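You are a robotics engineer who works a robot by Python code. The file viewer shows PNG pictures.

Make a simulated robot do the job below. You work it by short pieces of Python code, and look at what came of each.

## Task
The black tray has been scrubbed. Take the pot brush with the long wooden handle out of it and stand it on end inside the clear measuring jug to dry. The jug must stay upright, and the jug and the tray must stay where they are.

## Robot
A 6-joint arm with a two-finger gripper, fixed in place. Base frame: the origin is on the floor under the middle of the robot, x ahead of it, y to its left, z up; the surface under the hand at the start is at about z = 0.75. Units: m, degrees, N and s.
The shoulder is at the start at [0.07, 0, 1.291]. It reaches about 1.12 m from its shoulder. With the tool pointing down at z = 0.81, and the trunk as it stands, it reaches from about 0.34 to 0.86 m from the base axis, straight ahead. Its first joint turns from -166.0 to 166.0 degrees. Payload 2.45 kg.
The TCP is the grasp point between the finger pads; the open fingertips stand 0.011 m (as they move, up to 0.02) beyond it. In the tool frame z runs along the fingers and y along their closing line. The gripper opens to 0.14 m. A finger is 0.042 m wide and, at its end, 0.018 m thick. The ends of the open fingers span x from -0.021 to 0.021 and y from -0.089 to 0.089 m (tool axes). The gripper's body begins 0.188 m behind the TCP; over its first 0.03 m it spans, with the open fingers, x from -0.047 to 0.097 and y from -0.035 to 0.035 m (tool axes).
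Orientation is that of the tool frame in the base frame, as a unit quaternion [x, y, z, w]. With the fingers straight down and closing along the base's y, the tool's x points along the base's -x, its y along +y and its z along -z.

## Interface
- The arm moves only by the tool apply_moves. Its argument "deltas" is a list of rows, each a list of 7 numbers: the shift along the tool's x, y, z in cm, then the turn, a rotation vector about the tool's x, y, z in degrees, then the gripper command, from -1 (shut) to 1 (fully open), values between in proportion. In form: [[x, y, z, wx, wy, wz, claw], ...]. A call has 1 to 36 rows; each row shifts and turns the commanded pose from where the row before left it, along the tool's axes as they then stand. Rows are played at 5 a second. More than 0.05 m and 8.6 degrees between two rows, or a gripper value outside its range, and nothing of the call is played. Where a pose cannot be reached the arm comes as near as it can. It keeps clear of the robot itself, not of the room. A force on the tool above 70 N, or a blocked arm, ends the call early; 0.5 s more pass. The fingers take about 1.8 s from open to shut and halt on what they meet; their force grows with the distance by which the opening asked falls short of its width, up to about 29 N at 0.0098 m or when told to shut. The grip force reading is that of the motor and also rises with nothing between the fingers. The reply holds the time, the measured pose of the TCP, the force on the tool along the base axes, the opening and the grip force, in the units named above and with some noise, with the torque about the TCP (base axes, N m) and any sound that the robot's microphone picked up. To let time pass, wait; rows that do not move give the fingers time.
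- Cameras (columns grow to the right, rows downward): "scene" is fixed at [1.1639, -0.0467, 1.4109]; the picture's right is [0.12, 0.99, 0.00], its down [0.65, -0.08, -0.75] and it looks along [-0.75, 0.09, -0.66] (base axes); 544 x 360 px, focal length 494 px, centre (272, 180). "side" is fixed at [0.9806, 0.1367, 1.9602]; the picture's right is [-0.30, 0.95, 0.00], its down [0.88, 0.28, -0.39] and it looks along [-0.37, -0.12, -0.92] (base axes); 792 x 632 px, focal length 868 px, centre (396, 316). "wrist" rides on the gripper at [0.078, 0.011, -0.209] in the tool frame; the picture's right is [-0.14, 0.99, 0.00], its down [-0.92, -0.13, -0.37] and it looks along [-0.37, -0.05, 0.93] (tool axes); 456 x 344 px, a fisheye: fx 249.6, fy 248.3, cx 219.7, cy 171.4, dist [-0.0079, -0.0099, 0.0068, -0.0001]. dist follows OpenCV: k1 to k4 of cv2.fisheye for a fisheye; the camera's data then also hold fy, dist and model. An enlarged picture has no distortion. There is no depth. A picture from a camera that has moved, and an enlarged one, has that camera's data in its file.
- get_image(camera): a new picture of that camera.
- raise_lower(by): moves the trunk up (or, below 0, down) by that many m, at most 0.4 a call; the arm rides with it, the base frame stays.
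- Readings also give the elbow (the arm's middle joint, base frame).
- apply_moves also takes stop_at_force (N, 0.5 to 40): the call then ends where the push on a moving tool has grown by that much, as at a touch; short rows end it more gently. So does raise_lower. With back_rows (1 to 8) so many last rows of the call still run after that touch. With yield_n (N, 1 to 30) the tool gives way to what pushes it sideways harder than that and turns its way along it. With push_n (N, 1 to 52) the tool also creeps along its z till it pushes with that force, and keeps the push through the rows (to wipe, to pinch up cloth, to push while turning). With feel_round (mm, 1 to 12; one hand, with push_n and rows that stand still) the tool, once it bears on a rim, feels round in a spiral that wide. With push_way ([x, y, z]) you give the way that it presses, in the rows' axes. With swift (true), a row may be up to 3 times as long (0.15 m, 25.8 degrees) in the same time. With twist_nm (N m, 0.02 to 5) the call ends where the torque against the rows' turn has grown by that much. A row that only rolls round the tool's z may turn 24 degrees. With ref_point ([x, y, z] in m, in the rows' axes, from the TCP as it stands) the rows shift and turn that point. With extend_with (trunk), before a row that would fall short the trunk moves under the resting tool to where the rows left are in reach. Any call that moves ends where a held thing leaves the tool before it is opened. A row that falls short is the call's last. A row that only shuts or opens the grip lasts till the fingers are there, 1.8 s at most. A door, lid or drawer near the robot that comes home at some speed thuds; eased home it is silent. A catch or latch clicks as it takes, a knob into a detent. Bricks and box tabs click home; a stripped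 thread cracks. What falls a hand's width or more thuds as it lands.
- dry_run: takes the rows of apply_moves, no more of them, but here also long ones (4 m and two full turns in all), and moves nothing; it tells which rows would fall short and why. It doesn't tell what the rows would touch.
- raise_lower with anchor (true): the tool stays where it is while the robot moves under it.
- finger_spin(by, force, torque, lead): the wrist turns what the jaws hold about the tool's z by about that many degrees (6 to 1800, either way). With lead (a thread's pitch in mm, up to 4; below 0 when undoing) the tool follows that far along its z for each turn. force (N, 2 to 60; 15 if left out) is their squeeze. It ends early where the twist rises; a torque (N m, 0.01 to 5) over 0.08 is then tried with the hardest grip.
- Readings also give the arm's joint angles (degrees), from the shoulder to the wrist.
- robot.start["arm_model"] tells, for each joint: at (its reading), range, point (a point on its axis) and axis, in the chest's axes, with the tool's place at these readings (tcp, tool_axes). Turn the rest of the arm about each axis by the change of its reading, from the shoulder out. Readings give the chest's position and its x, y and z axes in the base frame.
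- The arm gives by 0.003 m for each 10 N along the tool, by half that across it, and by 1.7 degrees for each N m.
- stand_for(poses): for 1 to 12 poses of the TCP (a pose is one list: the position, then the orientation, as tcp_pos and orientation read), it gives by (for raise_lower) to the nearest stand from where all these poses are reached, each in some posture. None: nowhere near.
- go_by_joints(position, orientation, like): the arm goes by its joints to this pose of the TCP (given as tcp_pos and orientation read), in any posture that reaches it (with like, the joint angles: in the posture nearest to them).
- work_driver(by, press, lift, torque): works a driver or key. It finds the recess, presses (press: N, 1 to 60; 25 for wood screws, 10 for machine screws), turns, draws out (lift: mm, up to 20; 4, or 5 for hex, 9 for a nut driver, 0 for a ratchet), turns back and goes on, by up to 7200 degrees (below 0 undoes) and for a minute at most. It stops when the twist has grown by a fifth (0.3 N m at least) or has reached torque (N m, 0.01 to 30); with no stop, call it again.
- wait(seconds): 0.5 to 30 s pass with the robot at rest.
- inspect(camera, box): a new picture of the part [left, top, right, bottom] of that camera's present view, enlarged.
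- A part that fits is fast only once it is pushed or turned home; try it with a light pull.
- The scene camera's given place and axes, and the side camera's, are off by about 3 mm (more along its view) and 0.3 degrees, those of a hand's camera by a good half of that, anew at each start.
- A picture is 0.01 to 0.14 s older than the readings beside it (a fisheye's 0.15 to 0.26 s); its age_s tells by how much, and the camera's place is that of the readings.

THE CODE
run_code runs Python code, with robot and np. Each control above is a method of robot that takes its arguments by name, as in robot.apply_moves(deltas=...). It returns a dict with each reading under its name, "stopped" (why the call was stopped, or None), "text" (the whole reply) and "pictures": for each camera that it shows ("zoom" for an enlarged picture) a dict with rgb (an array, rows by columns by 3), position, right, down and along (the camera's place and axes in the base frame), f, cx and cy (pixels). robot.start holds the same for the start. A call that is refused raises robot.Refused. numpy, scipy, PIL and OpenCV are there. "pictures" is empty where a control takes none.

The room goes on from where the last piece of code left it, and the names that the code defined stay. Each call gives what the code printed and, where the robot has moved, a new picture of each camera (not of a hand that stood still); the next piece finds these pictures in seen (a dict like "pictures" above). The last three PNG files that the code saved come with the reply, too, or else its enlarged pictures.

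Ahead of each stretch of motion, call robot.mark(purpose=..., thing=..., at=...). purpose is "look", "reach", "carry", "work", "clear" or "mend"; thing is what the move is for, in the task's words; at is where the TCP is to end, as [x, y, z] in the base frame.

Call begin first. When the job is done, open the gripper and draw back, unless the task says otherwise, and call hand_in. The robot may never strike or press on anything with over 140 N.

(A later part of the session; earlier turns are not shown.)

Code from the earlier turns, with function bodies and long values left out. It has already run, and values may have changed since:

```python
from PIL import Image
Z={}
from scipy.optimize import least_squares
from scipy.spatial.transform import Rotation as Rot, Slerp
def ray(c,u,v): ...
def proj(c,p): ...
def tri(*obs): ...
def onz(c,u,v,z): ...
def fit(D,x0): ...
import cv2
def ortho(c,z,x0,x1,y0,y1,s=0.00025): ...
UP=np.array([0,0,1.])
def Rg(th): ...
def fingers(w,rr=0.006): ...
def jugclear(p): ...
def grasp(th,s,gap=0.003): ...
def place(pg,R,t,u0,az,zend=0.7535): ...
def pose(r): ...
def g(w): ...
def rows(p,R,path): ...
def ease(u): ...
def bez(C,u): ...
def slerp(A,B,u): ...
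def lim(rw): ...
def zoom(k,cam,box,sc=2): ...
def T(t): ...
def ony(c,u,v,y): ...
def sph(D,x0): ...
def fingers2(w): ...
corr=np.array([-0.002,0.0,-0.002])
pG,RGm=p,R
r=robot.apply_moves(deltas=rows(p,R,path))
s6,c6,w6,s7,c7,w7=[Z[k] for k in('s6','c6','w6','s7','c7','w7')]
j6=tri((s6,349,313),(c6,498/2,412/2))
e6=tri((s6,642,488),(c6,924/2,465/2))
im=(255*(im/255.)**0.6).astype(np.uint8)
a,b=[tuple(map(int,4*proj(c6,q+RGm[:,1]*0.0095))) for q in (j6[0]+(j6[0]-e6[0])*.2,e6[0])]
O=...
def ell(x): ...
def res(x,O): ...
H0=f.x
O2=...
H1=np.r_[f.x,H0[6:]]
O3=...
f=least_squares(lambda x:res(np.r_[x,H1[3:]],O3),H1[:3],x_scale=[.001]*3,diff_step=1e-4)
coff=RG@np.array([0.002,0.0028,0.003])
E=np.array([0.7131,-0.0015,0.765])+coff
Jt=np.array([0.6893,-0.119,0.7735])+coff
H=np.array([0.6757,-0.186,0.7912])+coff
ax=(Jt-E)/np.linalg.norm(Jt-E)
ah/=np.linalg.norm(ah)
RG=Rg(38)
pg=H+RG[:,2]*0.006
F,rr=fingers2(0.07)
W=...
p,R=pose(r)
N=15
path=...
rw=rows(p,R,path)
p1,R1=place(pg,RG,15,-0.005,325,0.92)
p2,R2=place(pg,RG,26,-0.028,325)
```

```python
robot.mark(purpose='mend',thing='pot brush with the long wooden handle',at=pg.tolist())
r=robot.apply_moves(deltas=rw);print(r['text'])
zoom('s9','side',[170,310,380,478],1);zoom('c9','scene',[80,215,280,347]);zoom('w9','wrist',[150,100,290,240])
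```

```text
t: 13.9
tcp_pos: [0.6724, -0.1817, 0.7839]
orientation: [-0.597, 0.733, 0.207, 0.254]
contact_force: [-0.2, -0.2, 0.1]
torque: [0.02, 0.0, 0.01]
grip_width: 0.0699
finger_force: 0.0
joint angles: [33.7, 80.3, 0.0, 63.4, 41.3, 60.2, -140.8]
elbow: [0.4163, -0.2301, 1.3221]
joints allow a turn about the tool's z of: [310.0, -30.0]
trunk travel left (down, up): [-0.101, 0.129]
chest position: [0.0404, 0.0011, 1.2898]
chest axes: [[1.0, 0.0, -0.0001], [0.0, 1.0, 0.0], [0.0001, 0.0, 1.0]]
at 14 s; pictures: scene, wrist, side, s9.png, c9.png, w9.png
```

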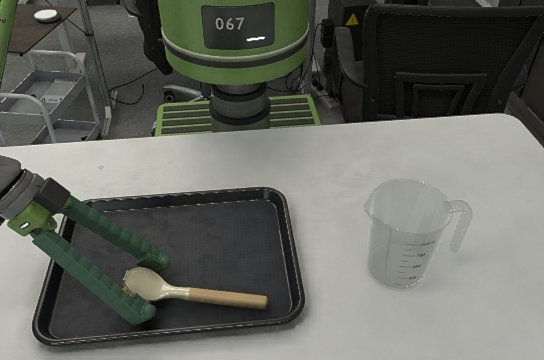

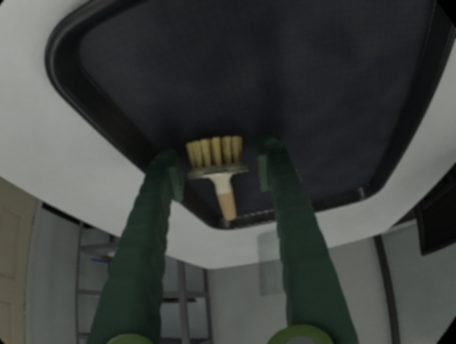

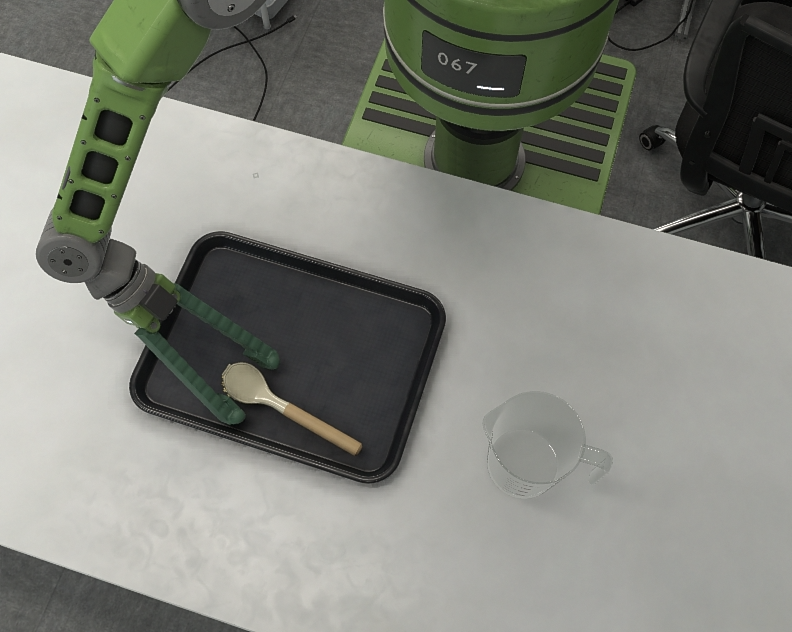

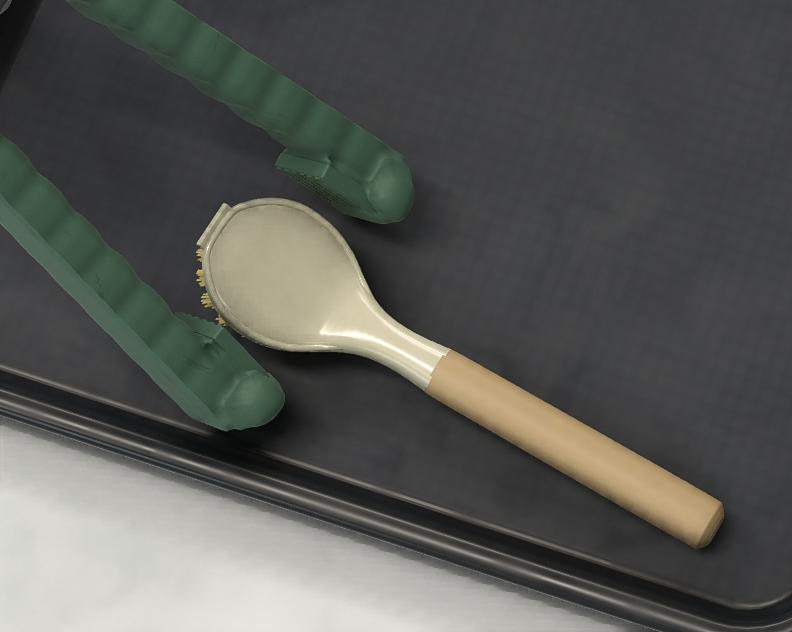

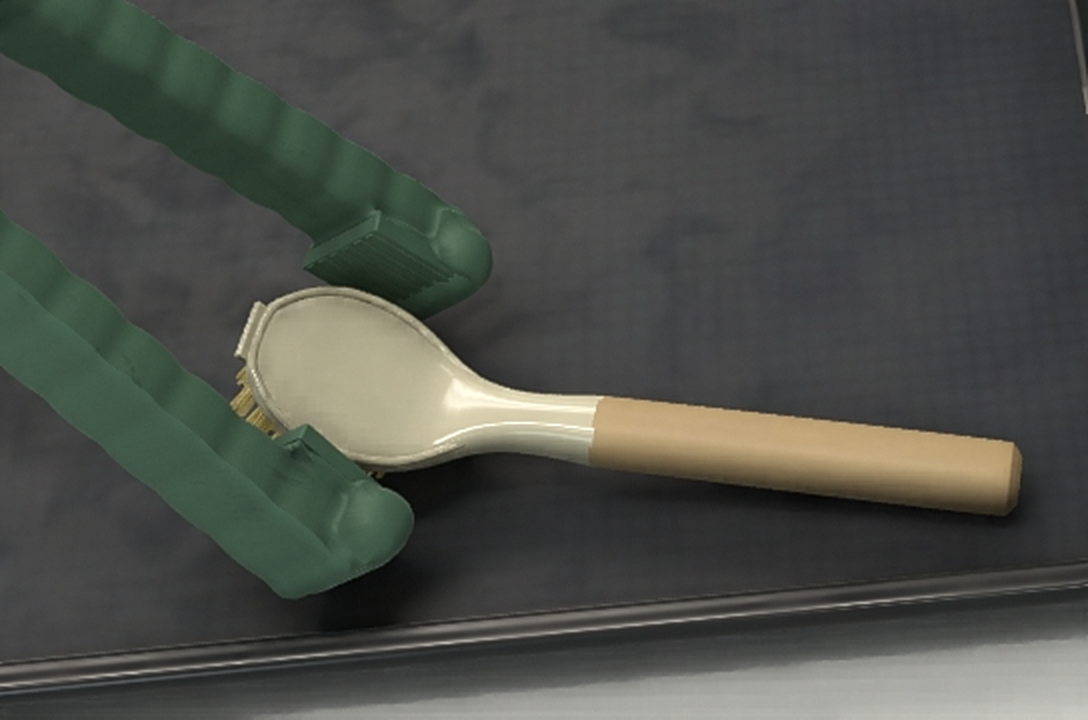

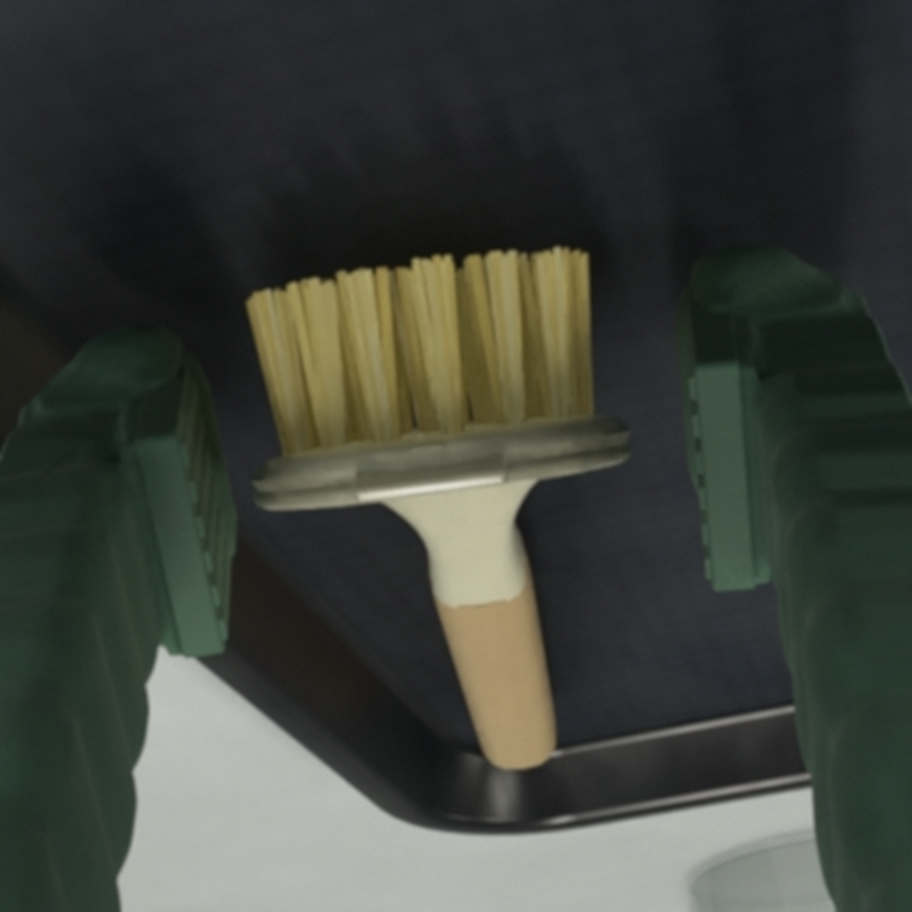

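```python
GW=g(0.046)
r=robot.apply_moves(deltas=[[0,-0.18,0,0,0,0,GW],[0,0,0,0,0,0,GW],[0,0,0,0,0,0,GW],[0,0,0,0,0,0,GW],[0,0,0,0,0,0,GW]]);print(r['text'])
zoom('s10','side',[170,310,380,478],1);zoom('c10','scene',[80,215,280,347]);zoom('w10','wrist',[150,100,290,240])
```

```text
t: 15.0
tcp_pos: [0.6734, -0.1815, 0.7827]
orientation: [-0.597, 0.733, 0.206, 0.253]
contact_force: [0.2, -1.4, -0.5]
mean force: [0.15, -0.19, 0.06]
torque: [0.03, -0.01, 0.01]
grip_width: 0.0535
finger_force: 16.4
joint angles: [33.6, 80.6, 0.0, 62.8, 41.2, 60.4, -140.6]
elbow: [0.417, -0.2308, 1.3187]
joints allow a turn about the tool's z of: [310.0, -30.0]
trunk travel left (down, up): [-0.101, 0.129]
chest position: [0.0403, 0.0011, 1.2899]
chest axes: [[1.0, 0.0, 0.0], [0.0, 1.0, 0.0], [0.0, 0.0, 1.0]]
at 15 s; pictures: scene, wrist, side, s10.png, c10.png, w10.png
```

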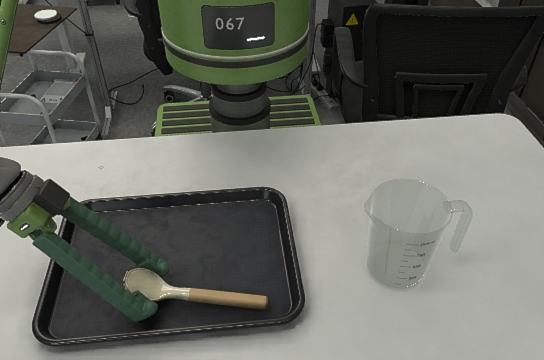

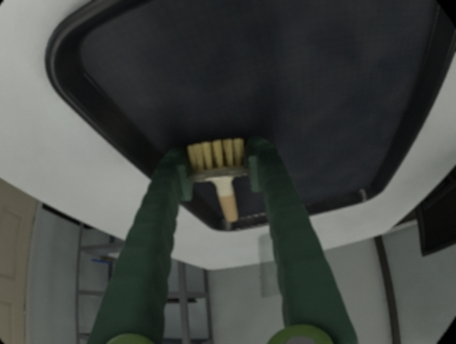

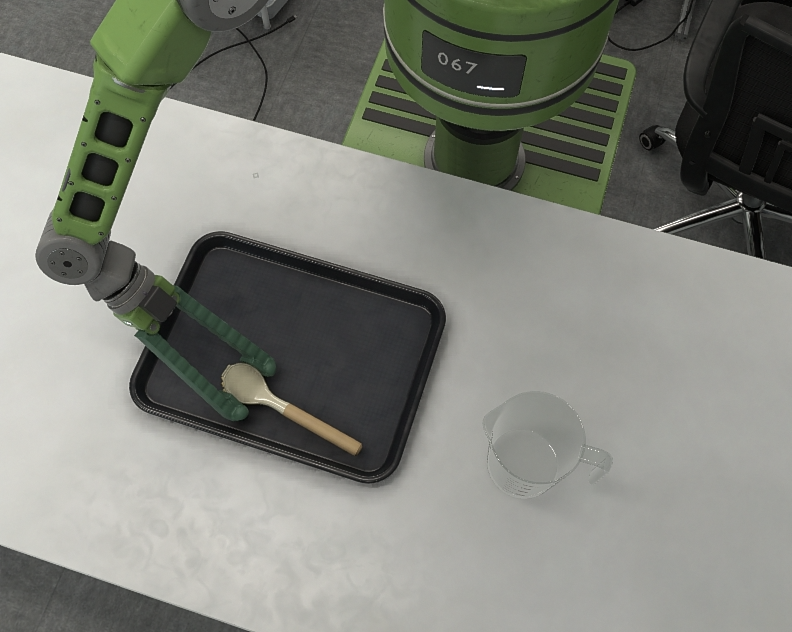

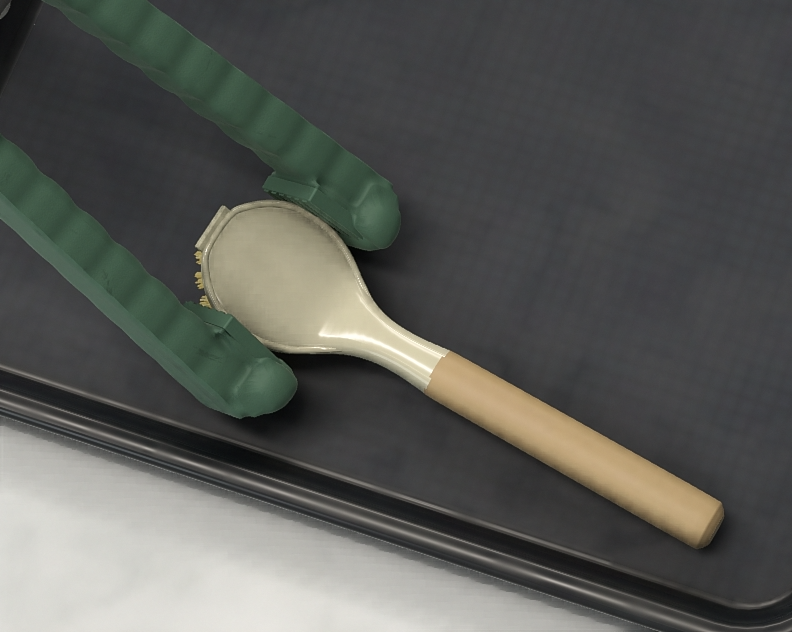

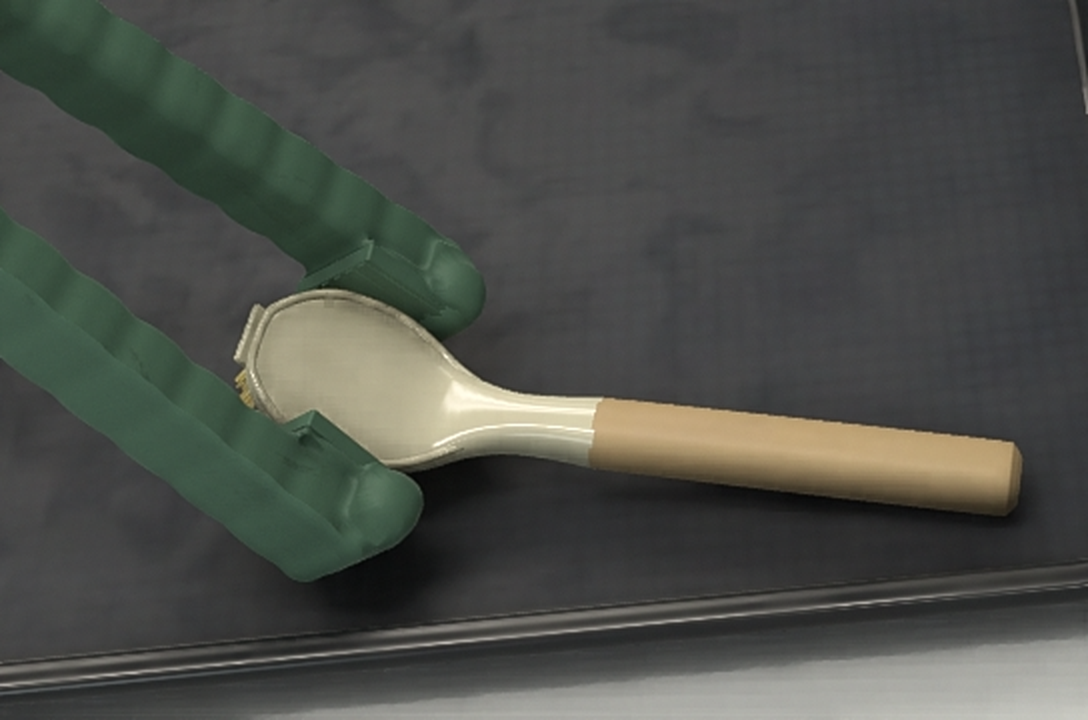

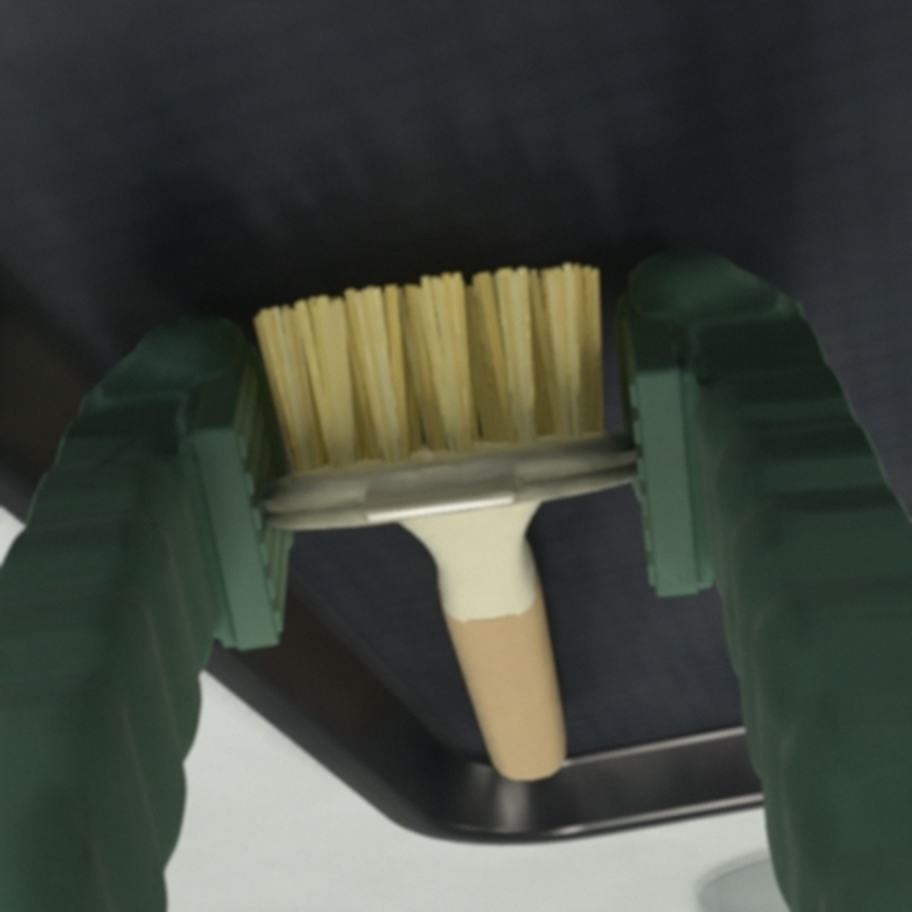

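```python
p,R=pose(r);pG,RGm=p,R
Et=(E-p)@R;Jtt=(Jt-p)@R;print(Et,Jtt)
GW=g(0.0425)
def pitched(R,a): return R@Rot.from_rotvec([0,a,0],degrees=True).as_matrix()
print((pitched(R,8)@Et))
N=6
path=[]
for i in range(1,N+1):
    u=ease(i/N);Q=pitched(R,8*u);path.append((E+UP*0.013*u-Q@Et,Q,GW))
assert path[-1][0][2]>p[2]+0.03
p2,R2=place(pG,RG,25,-0.024,325)
robot.mark(purpose='carry',thing='pot brush with the long wooden handle',at=p2.tolist())
r=robot.apply_moves(deltas=rows(p,R,path));print(r['text'])
zoom('s11','side',[170,310,380,478],1);zoom('c11','scene',[80,200,280,332]);zoom('w11','wrist',[150,100,290,240])
```

```text
[-0.1322  0.0004  0.1306] [-0.0431 -0.0001  0.05  ]
[ 0.0361  0.1762 -0.0468]
t: 16.6
tcp_pos: [0.6767, -0.1764, 0.8202]
orientation: [-0.612, 0.747, 0.166, 0.2]
contact_force: [0.2, 1.1, -0.4]
torque: [-0.07, 0.01, -0.04]
grip_width: 0.0535
finger_force: 27.5
joint angles: [30.2, 71.5, 0.0, 72.4, 36.3, 53.1, -135.4]
elbow: [0.4215, -0.2042, 1.3854]
joints allow a turn about the tool's z of: [300.0, -30.0]
trunk travel left (down, up): [-0.101, 0.129]
chest position: [0.0401, 0.0012, 1.2899]
chest axes: [[1.0, 0.0, 0.0001], [0.0, 1.0, -0.0001], [-0.0001, 0.0001, 1.0]]
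at 17 s; pictures: scene, wrist, side, s11.png, c11.png, w11.png
```

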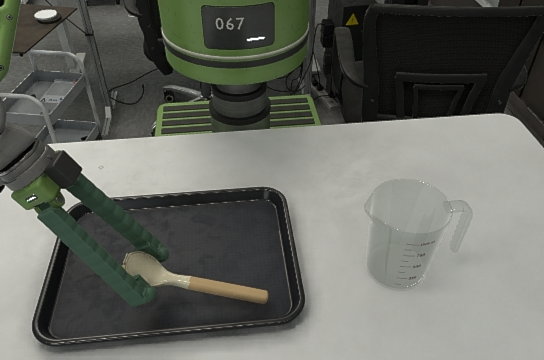

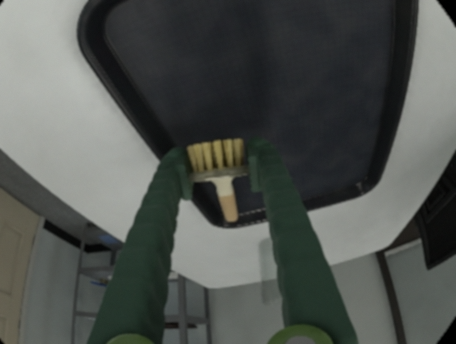

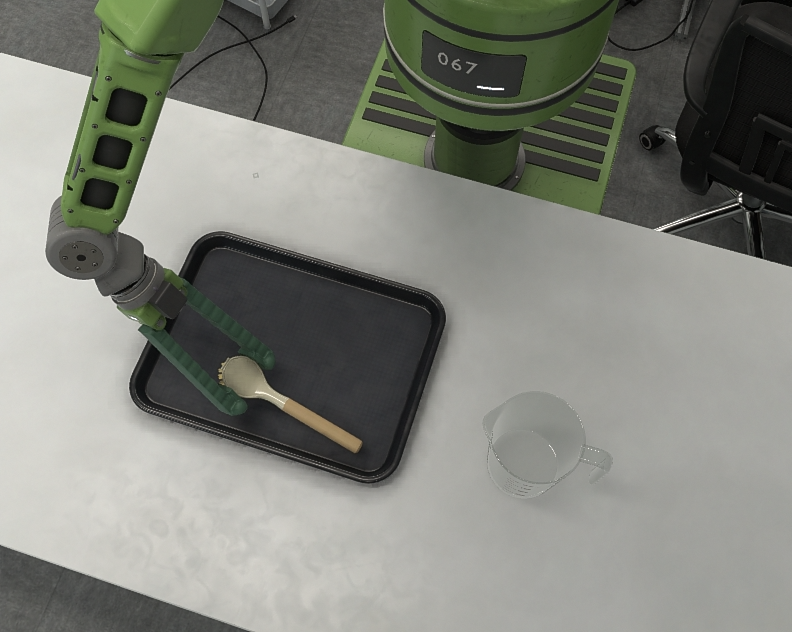

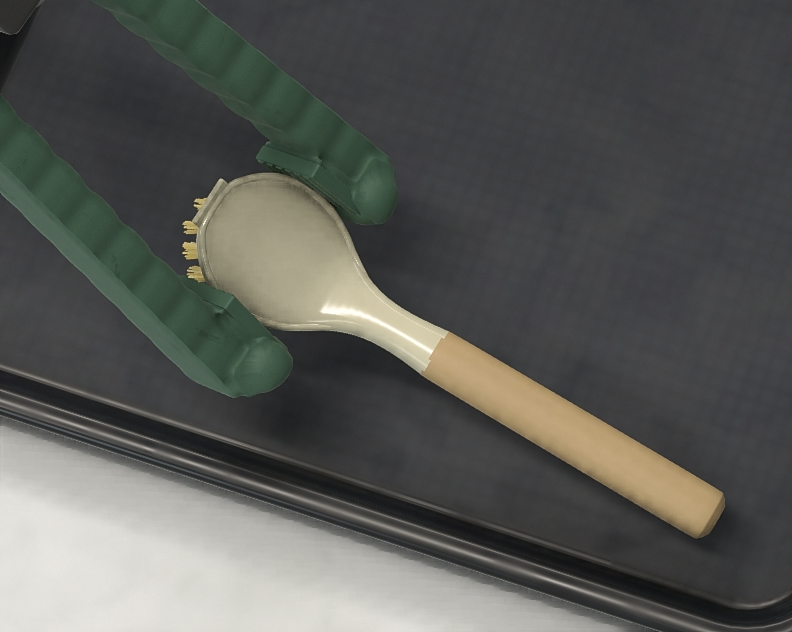

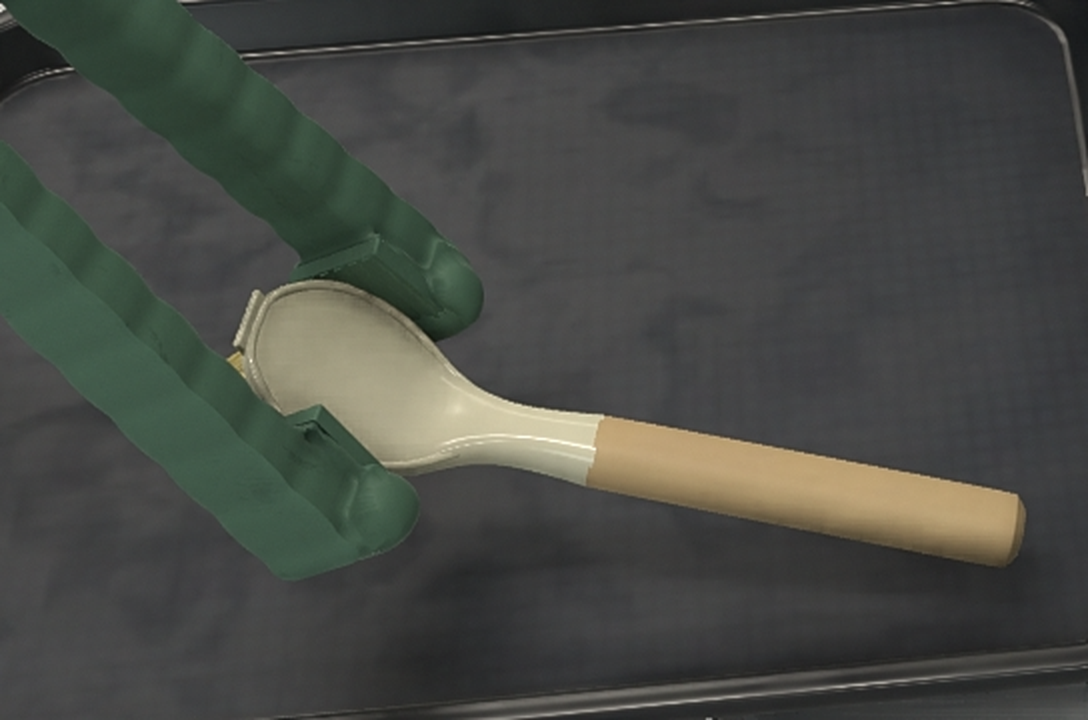

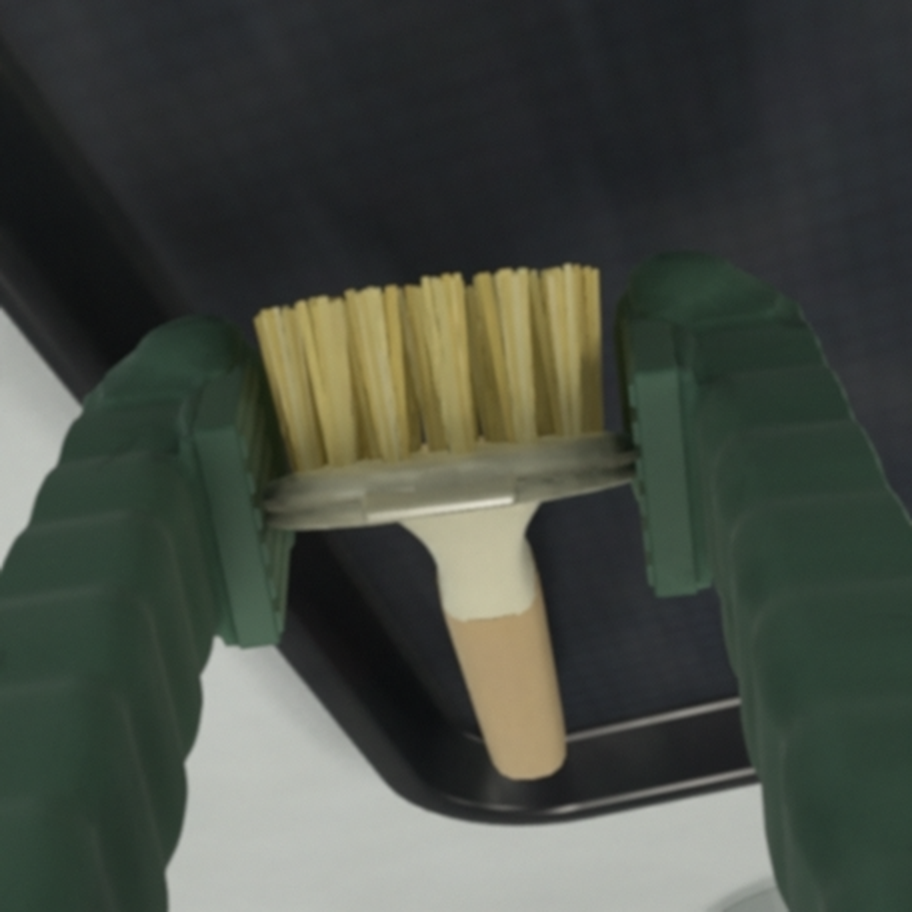

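```python
JC=np.array([0.6548,0.2223]);AZ=325;dl=np.array([np.cos(np.radians(AZ)),np.sin(np.radians(AZ)),0])
p2,R2=place(pG,RGm,24.5,-0.018,AZ,0.752)
R2=Rot.from_matrix(R2).as_matrix()
e2=np.r_[JC,0.755]-0.018*dl;p2=e2-R2@Et
e1=np.r_[JC,0.918]-0.016*dl
p,R=pose(r);e0=p+R@Et
N=24
path=[]
for i in range(1,N+1):
    u=ease(i/N);Q=slerp(R,R2,u)
    e=bez([e0,e0+[0,0.0,0.14],e1+[0.01,-0.06,0.06],e1],u);path.append((e-Q@Et,Q,GW))
    if i%2==0: print(e,path[-1][0])
rw=rows(p,R,path);print(lim(rw))
d=robot.dry_run(deltas=rw)['text'];print(d)
ends=np.array([q+Q@Et for q,Q,_ in path])
assert 'every row' in d and ends[ends[:,1]>0.11,2].min()>0.915
robot.mark(purpose='carry',thing='pot brush with the long wooden handle',at=p2.tolist())
r=robot.apply_moves(deltas=rw);print(r['text'])
zoom('s12','side',[450,350,650,510],1);zoom('c12','scene',[290,100,544,300]);zoom('w12','wrist',[150,100,290,240])
```

```text
[0.7114 0.0003 0.7817] [ 0.68   -0.176   0.8313]
[0.7105 0.0028 0.8034] [ 0.6883 -0.1724  0.8612]
[0.7075 0.0116 0.8335] [ 0.6985 -0.1602  0.9038]
[0.7013 0.0298 0.8664] [ 0.7079 -0.1348  0.9524]
[0.6919 0.0578 0.8969] [ 0.7142 -0.0948  1.0005]
[0.6803 0.0933 0.9208] [ 0.7166 -0.0427  1.0421]
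[0.6683 0.1316 0.9355] [0.7153 0.0157 1.073 ]
[0.6576 0.1673 0.9404] [0.7115 0.0732 1.0914]
[0.6496 0.1963 0.9372] [0.7068 0.123  1.0981]
[0.6447 0.2164 0.9293] [0.7025 0.1605 1.0969]
[0.6423 0.2278 0.9214] [0.6997 0.1836 1.0926]
[0.6417 0.2315 0.918 ] [0.6987 0.1916 1.0904]
(24, np.float64(3.36), np.float64(5.19))
every row is in reach
t: 21.8
tcp_pos: [0.6964, 0.1908, 1.0914]
orientation: [0.934, -0.295, 0.194, 0.059]
contact_force: [0.2, -0.1, -1.2]
torque: [-0.02, -0.03, 0.02]
grip_width: 0.0535
finger_force: 27.4
joint angles: [-26.7, 34.9, 0.0, 96.4, -31.6, 41.4, -95.6]
elbow: [0.313, 0.1224, 1.6075]
joints allow a turn about the tool's z of: [260.0, -70.0]
trunk travel left (down, up): [-0.101, 0.129]
chest position: [0.0404, 0.0011, 1.2899]
chest axes: [[1.0, 0.0, 0.0], [0.0, 1.0, 0.0], [0.0, 0.0, 1.0]]
at 22 s; pictures: scene, wrist, side, s12.png, c12.png, w12.png
```

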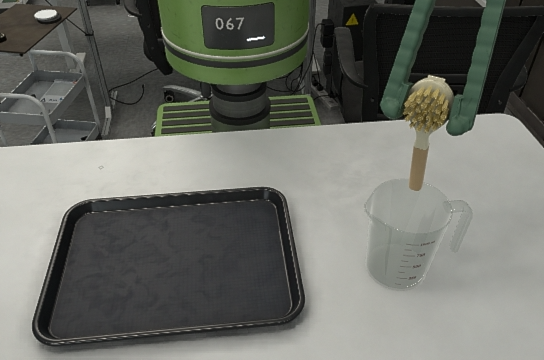

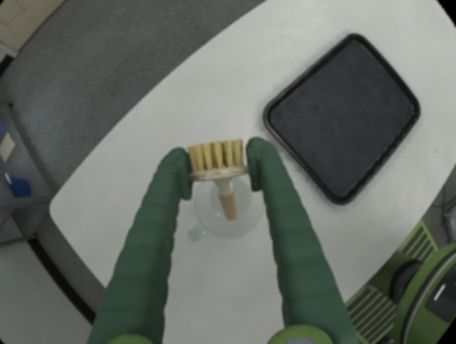

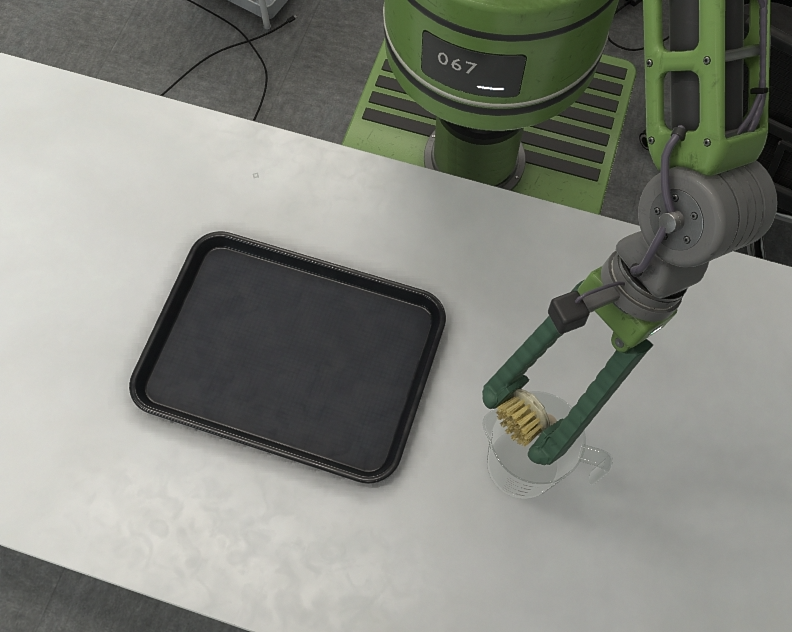

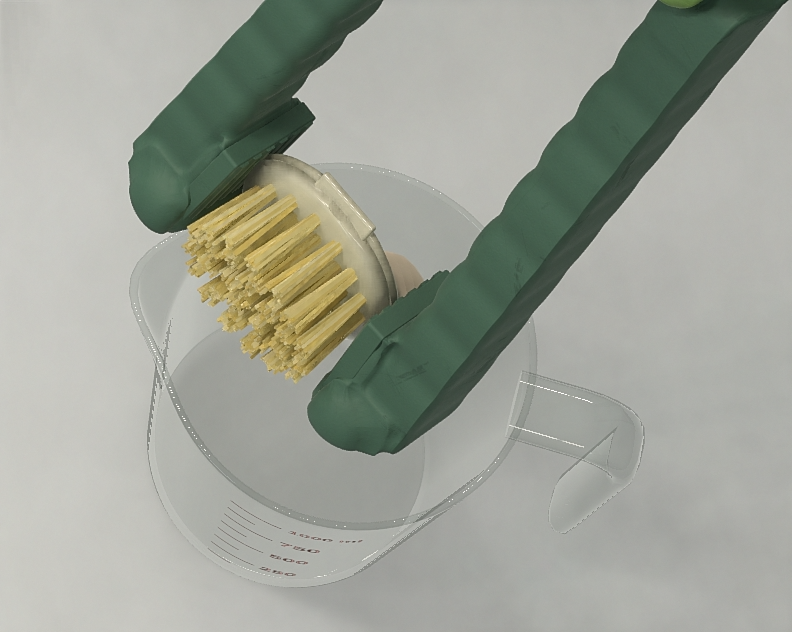

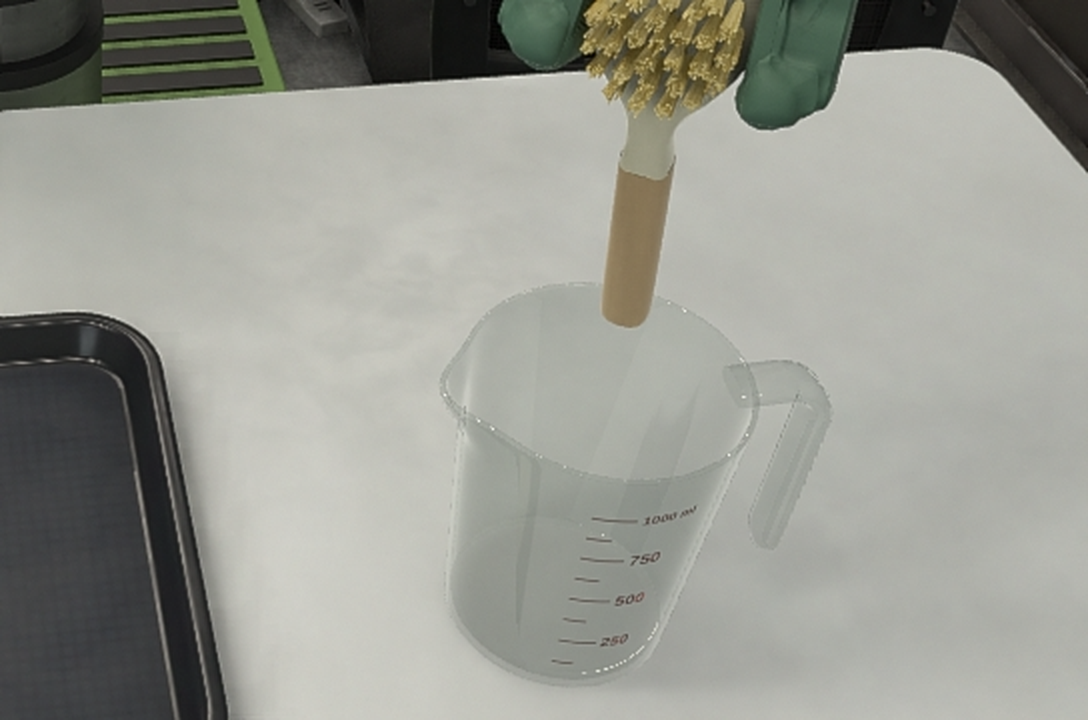

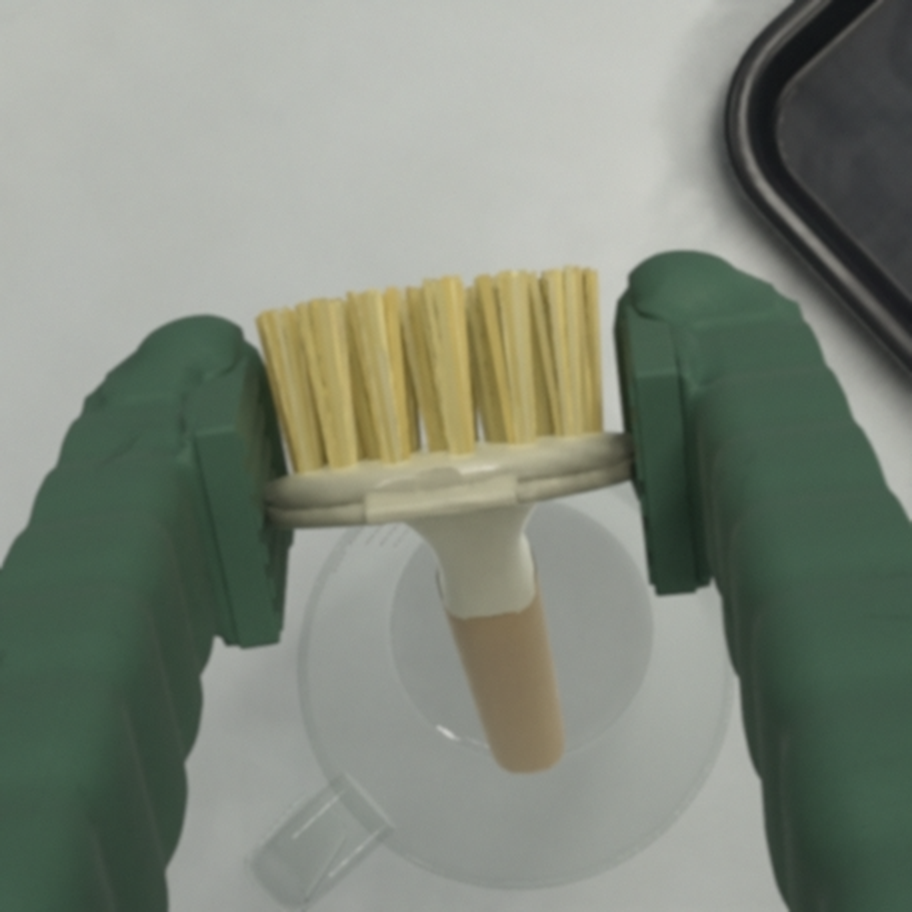

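```python
p,R=pose(r);w,c,s=Z['w12'],Z['c12'],Z['s12']
pts=[(298,665),(310,590),(340,540),(320,765),(440,868),(520,888),(600,877),(680,820),(730,730)]
for z in (0.893,0.896):
    f=least_squares(lambda x:[np.linalg.norm(onz(w,u/2,v/2,z)[:2]-x[:2])-x[2] for u,v in pts],[.65,.22,.06]);print(z,f.x,np.abs(f.fun).max())
print('pred end',p+R@Et,2*proj(w,p+R@Et),2*proj(c,p+R@Et),proj(s,p+R@Et))
print('pred at grasp',2*proj(Z['w10'],pG+RGm@Et))
print('end',tri((w,529/2,752/2),(c,625/2,315/2)))
print('joint',tri((w,490/2,585/2),(c,646/2,166/2)),p+R@Jtt)
```

```text
0.893 [0.6551 0.2238 0.0607] 0.0012512932578937347
0.896 [0.6553 0.2235 0.0603] 0.0012424020241002809
pred end [0.6397 0.231  0.919 ] [535.1759 740.176 ] [624.0669 307.8357] [405.7116 280.7383]
pred at grasp [531.1725 735.7433]
end (array([0.6375, 0.2342, 0.9125]), [0.0008, 0.0008])
joint (array([0.6785, 0.2057, 1.024 ]), [0.0006, 0.0006]) [0.6805 0.2024 1.0284]
at 22 s; pictures: none, as the robot has not moved
```

```python
JC=np.array([0.655,0.223])
e2=np.r_[JC,0.755]-0.019*dl;p2=e2-R2@Et
N=12
tgt=p2+UP*0.011
path=[(p+(tgt-p)*ease(i/N),slerp(R,R2,ease(i/N)),GW) for i in range(1,N+1)]
robot.mark(purpose='carry',thing='pot brush with the long wooden handle',at=p2.tolist())
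r=robot.apply_moves(deltas=rows(p,R,path));print(r['text']);print(tgt)
zoom('s13','side',[450,370,650,530],1);zoom('c13','scene',[300,140,530,300]);zoom('w13','wrist',[150,110,300,270])
p,R=pose(r);print(p+R@Et,(p+R@Et-np.r_[JC,0])@dl)
```

```text
t: 24.6
tcp_pos: [0.698, 0.1943, 0.9387]
orientation: [0.934, -0.295, 0.193, 0.059]
contact_force: [-0.7, 0.3, -0.3]
torque: [0.01, -0.02, -0.01]
grip_width: 0.0535
finger_force: 28.3
joint angles: [-26.8, 49.5, 0.0, 97.0, -45.0, 29.5, -79.2]
elbow: [0.372, 0.1554, 1.5267]
joints allow a turn about the tool's z of: [250.0, -90.0]
trunk travel left (down, up): [-0.101, 0.129]
chest position: [0.0406, 0.0012, 1.2899]
chest axes: [[1.0, 0.0, -0.0002], [0.0, 1.0, -0.0001], [0.0002, 0.0001, 1.0]]
[0.6964 0.194  0.9384]
[0.641  0.2346 0.7664] -0.018113001819392544
at 25 s; pictures: scene, wrist, side, s13.png, c13.png, w13.png
```

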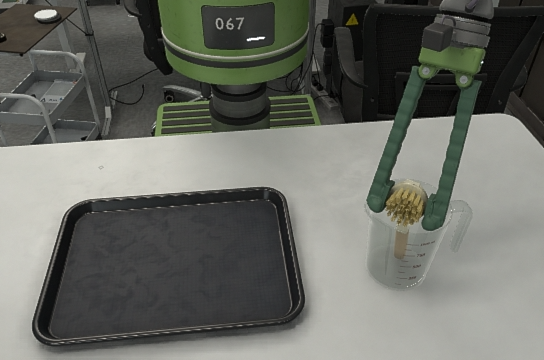

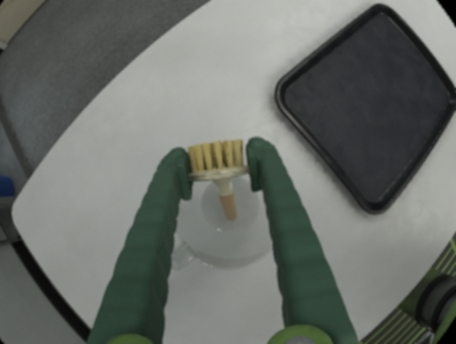

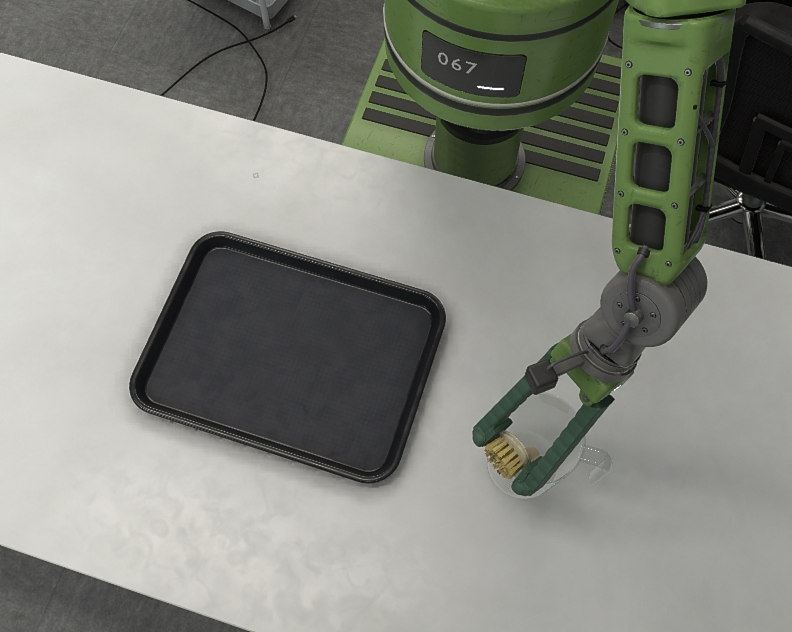

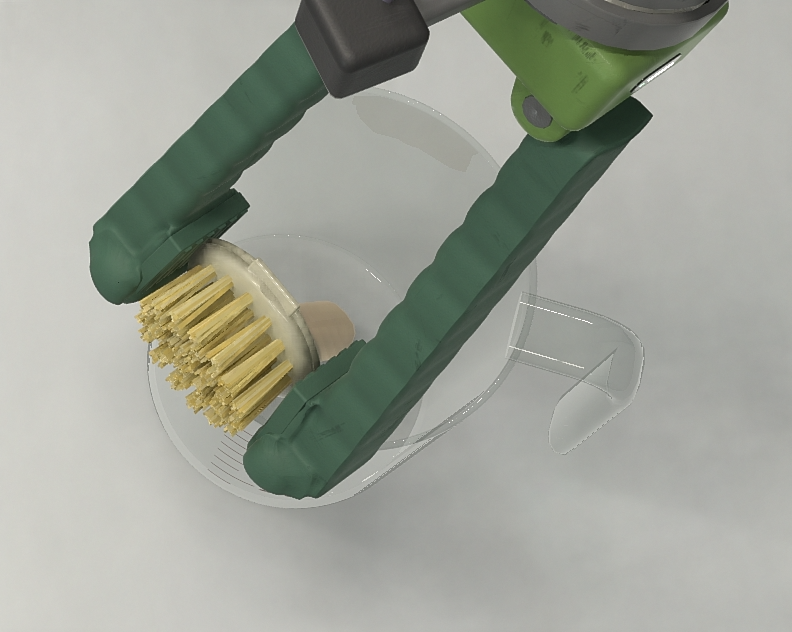

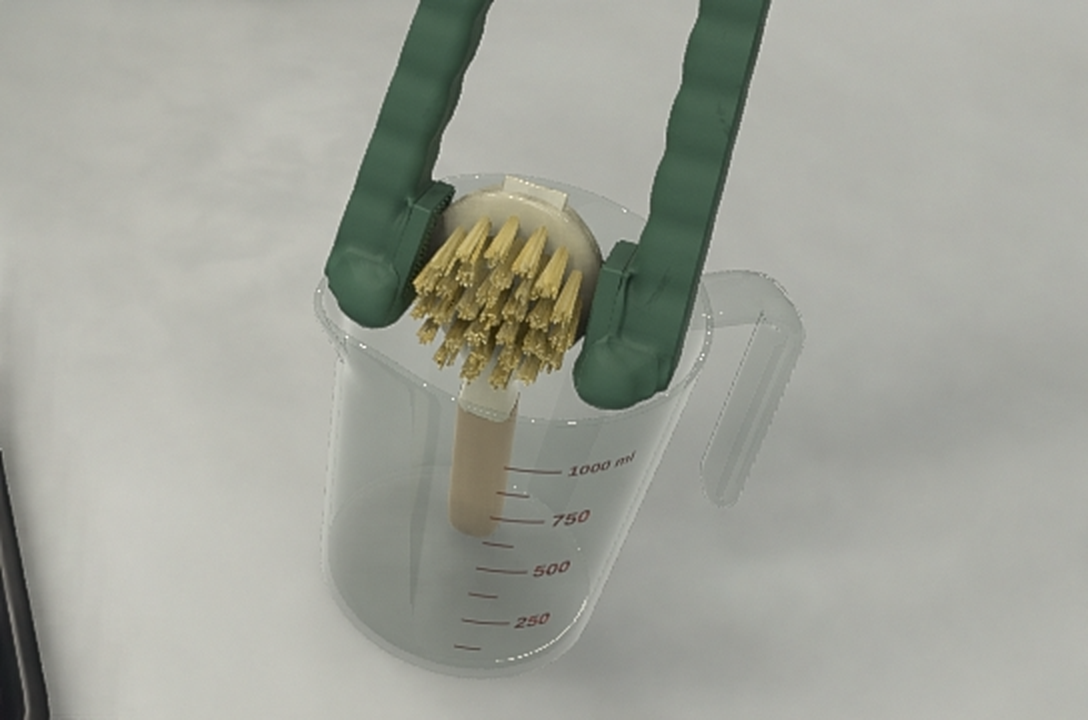

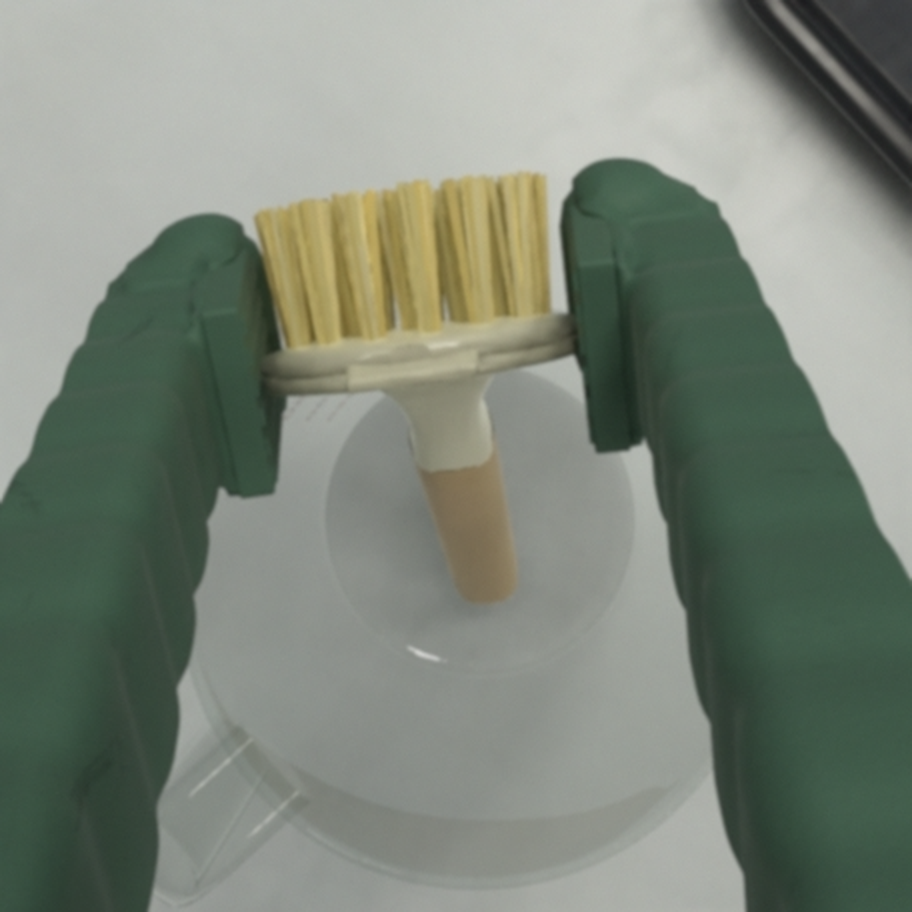

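```python
p,R=pose(r)
dz=np.cumsum([0.003,0.003]+[0.0012]*8)
path=[(p-UP*z,R,GW) for z in dz]
r=robot.apply_moves(deltas=rows(p,R,path),stop_at_force=1.5);print(r['text'])
zoom('s14','side',[450,370,650,530],1);zoom('c14','scene',[300,140,530,300]);zoom('w14','wrist',[150,110,300,270])
p,R=pose(r);print(p+R@Et,(p+R@Et-np.r_[JC,0])@dl)
```

```text
t: 26.1
tcp_pos: [0.6982, 0.1944, 0.9302]
orientation: [0.934, -0.295, 0.193, 0.059]
contact_force: [0.7, -0.4, 0.9]
torque: [0.02, 0.04, -0.03]
grip_width: 0.0535
finger_force: 27.8
joint angles: [-26.9, 50.3, 0.0, 97.0, -45.8, 28.9, -78.2]
elbow: [0.3782, 0.1551, 1.524]
joints allow a turn about the tool's z of: [250.0, -90.0]
trunk travel left (down, up): [-0.101, 0.129]
chest position: [0.0403, 0.0011, 1.2899]
chest axes: [[1.0, 0.0, 0.0], [0.0, 1.0, 0.0], [0.0, 0.0, 1.0]]
stopped in row 5: the force on the tool changed by as much as was asked; the commanded pose now lies on the row's line, as far along as the tool got
[0.6412 0.2347 0.7579] -0.018006529054169773
at 26 s; pictures: scene, wrist, side, s14.png, c14.png, w14.png
```

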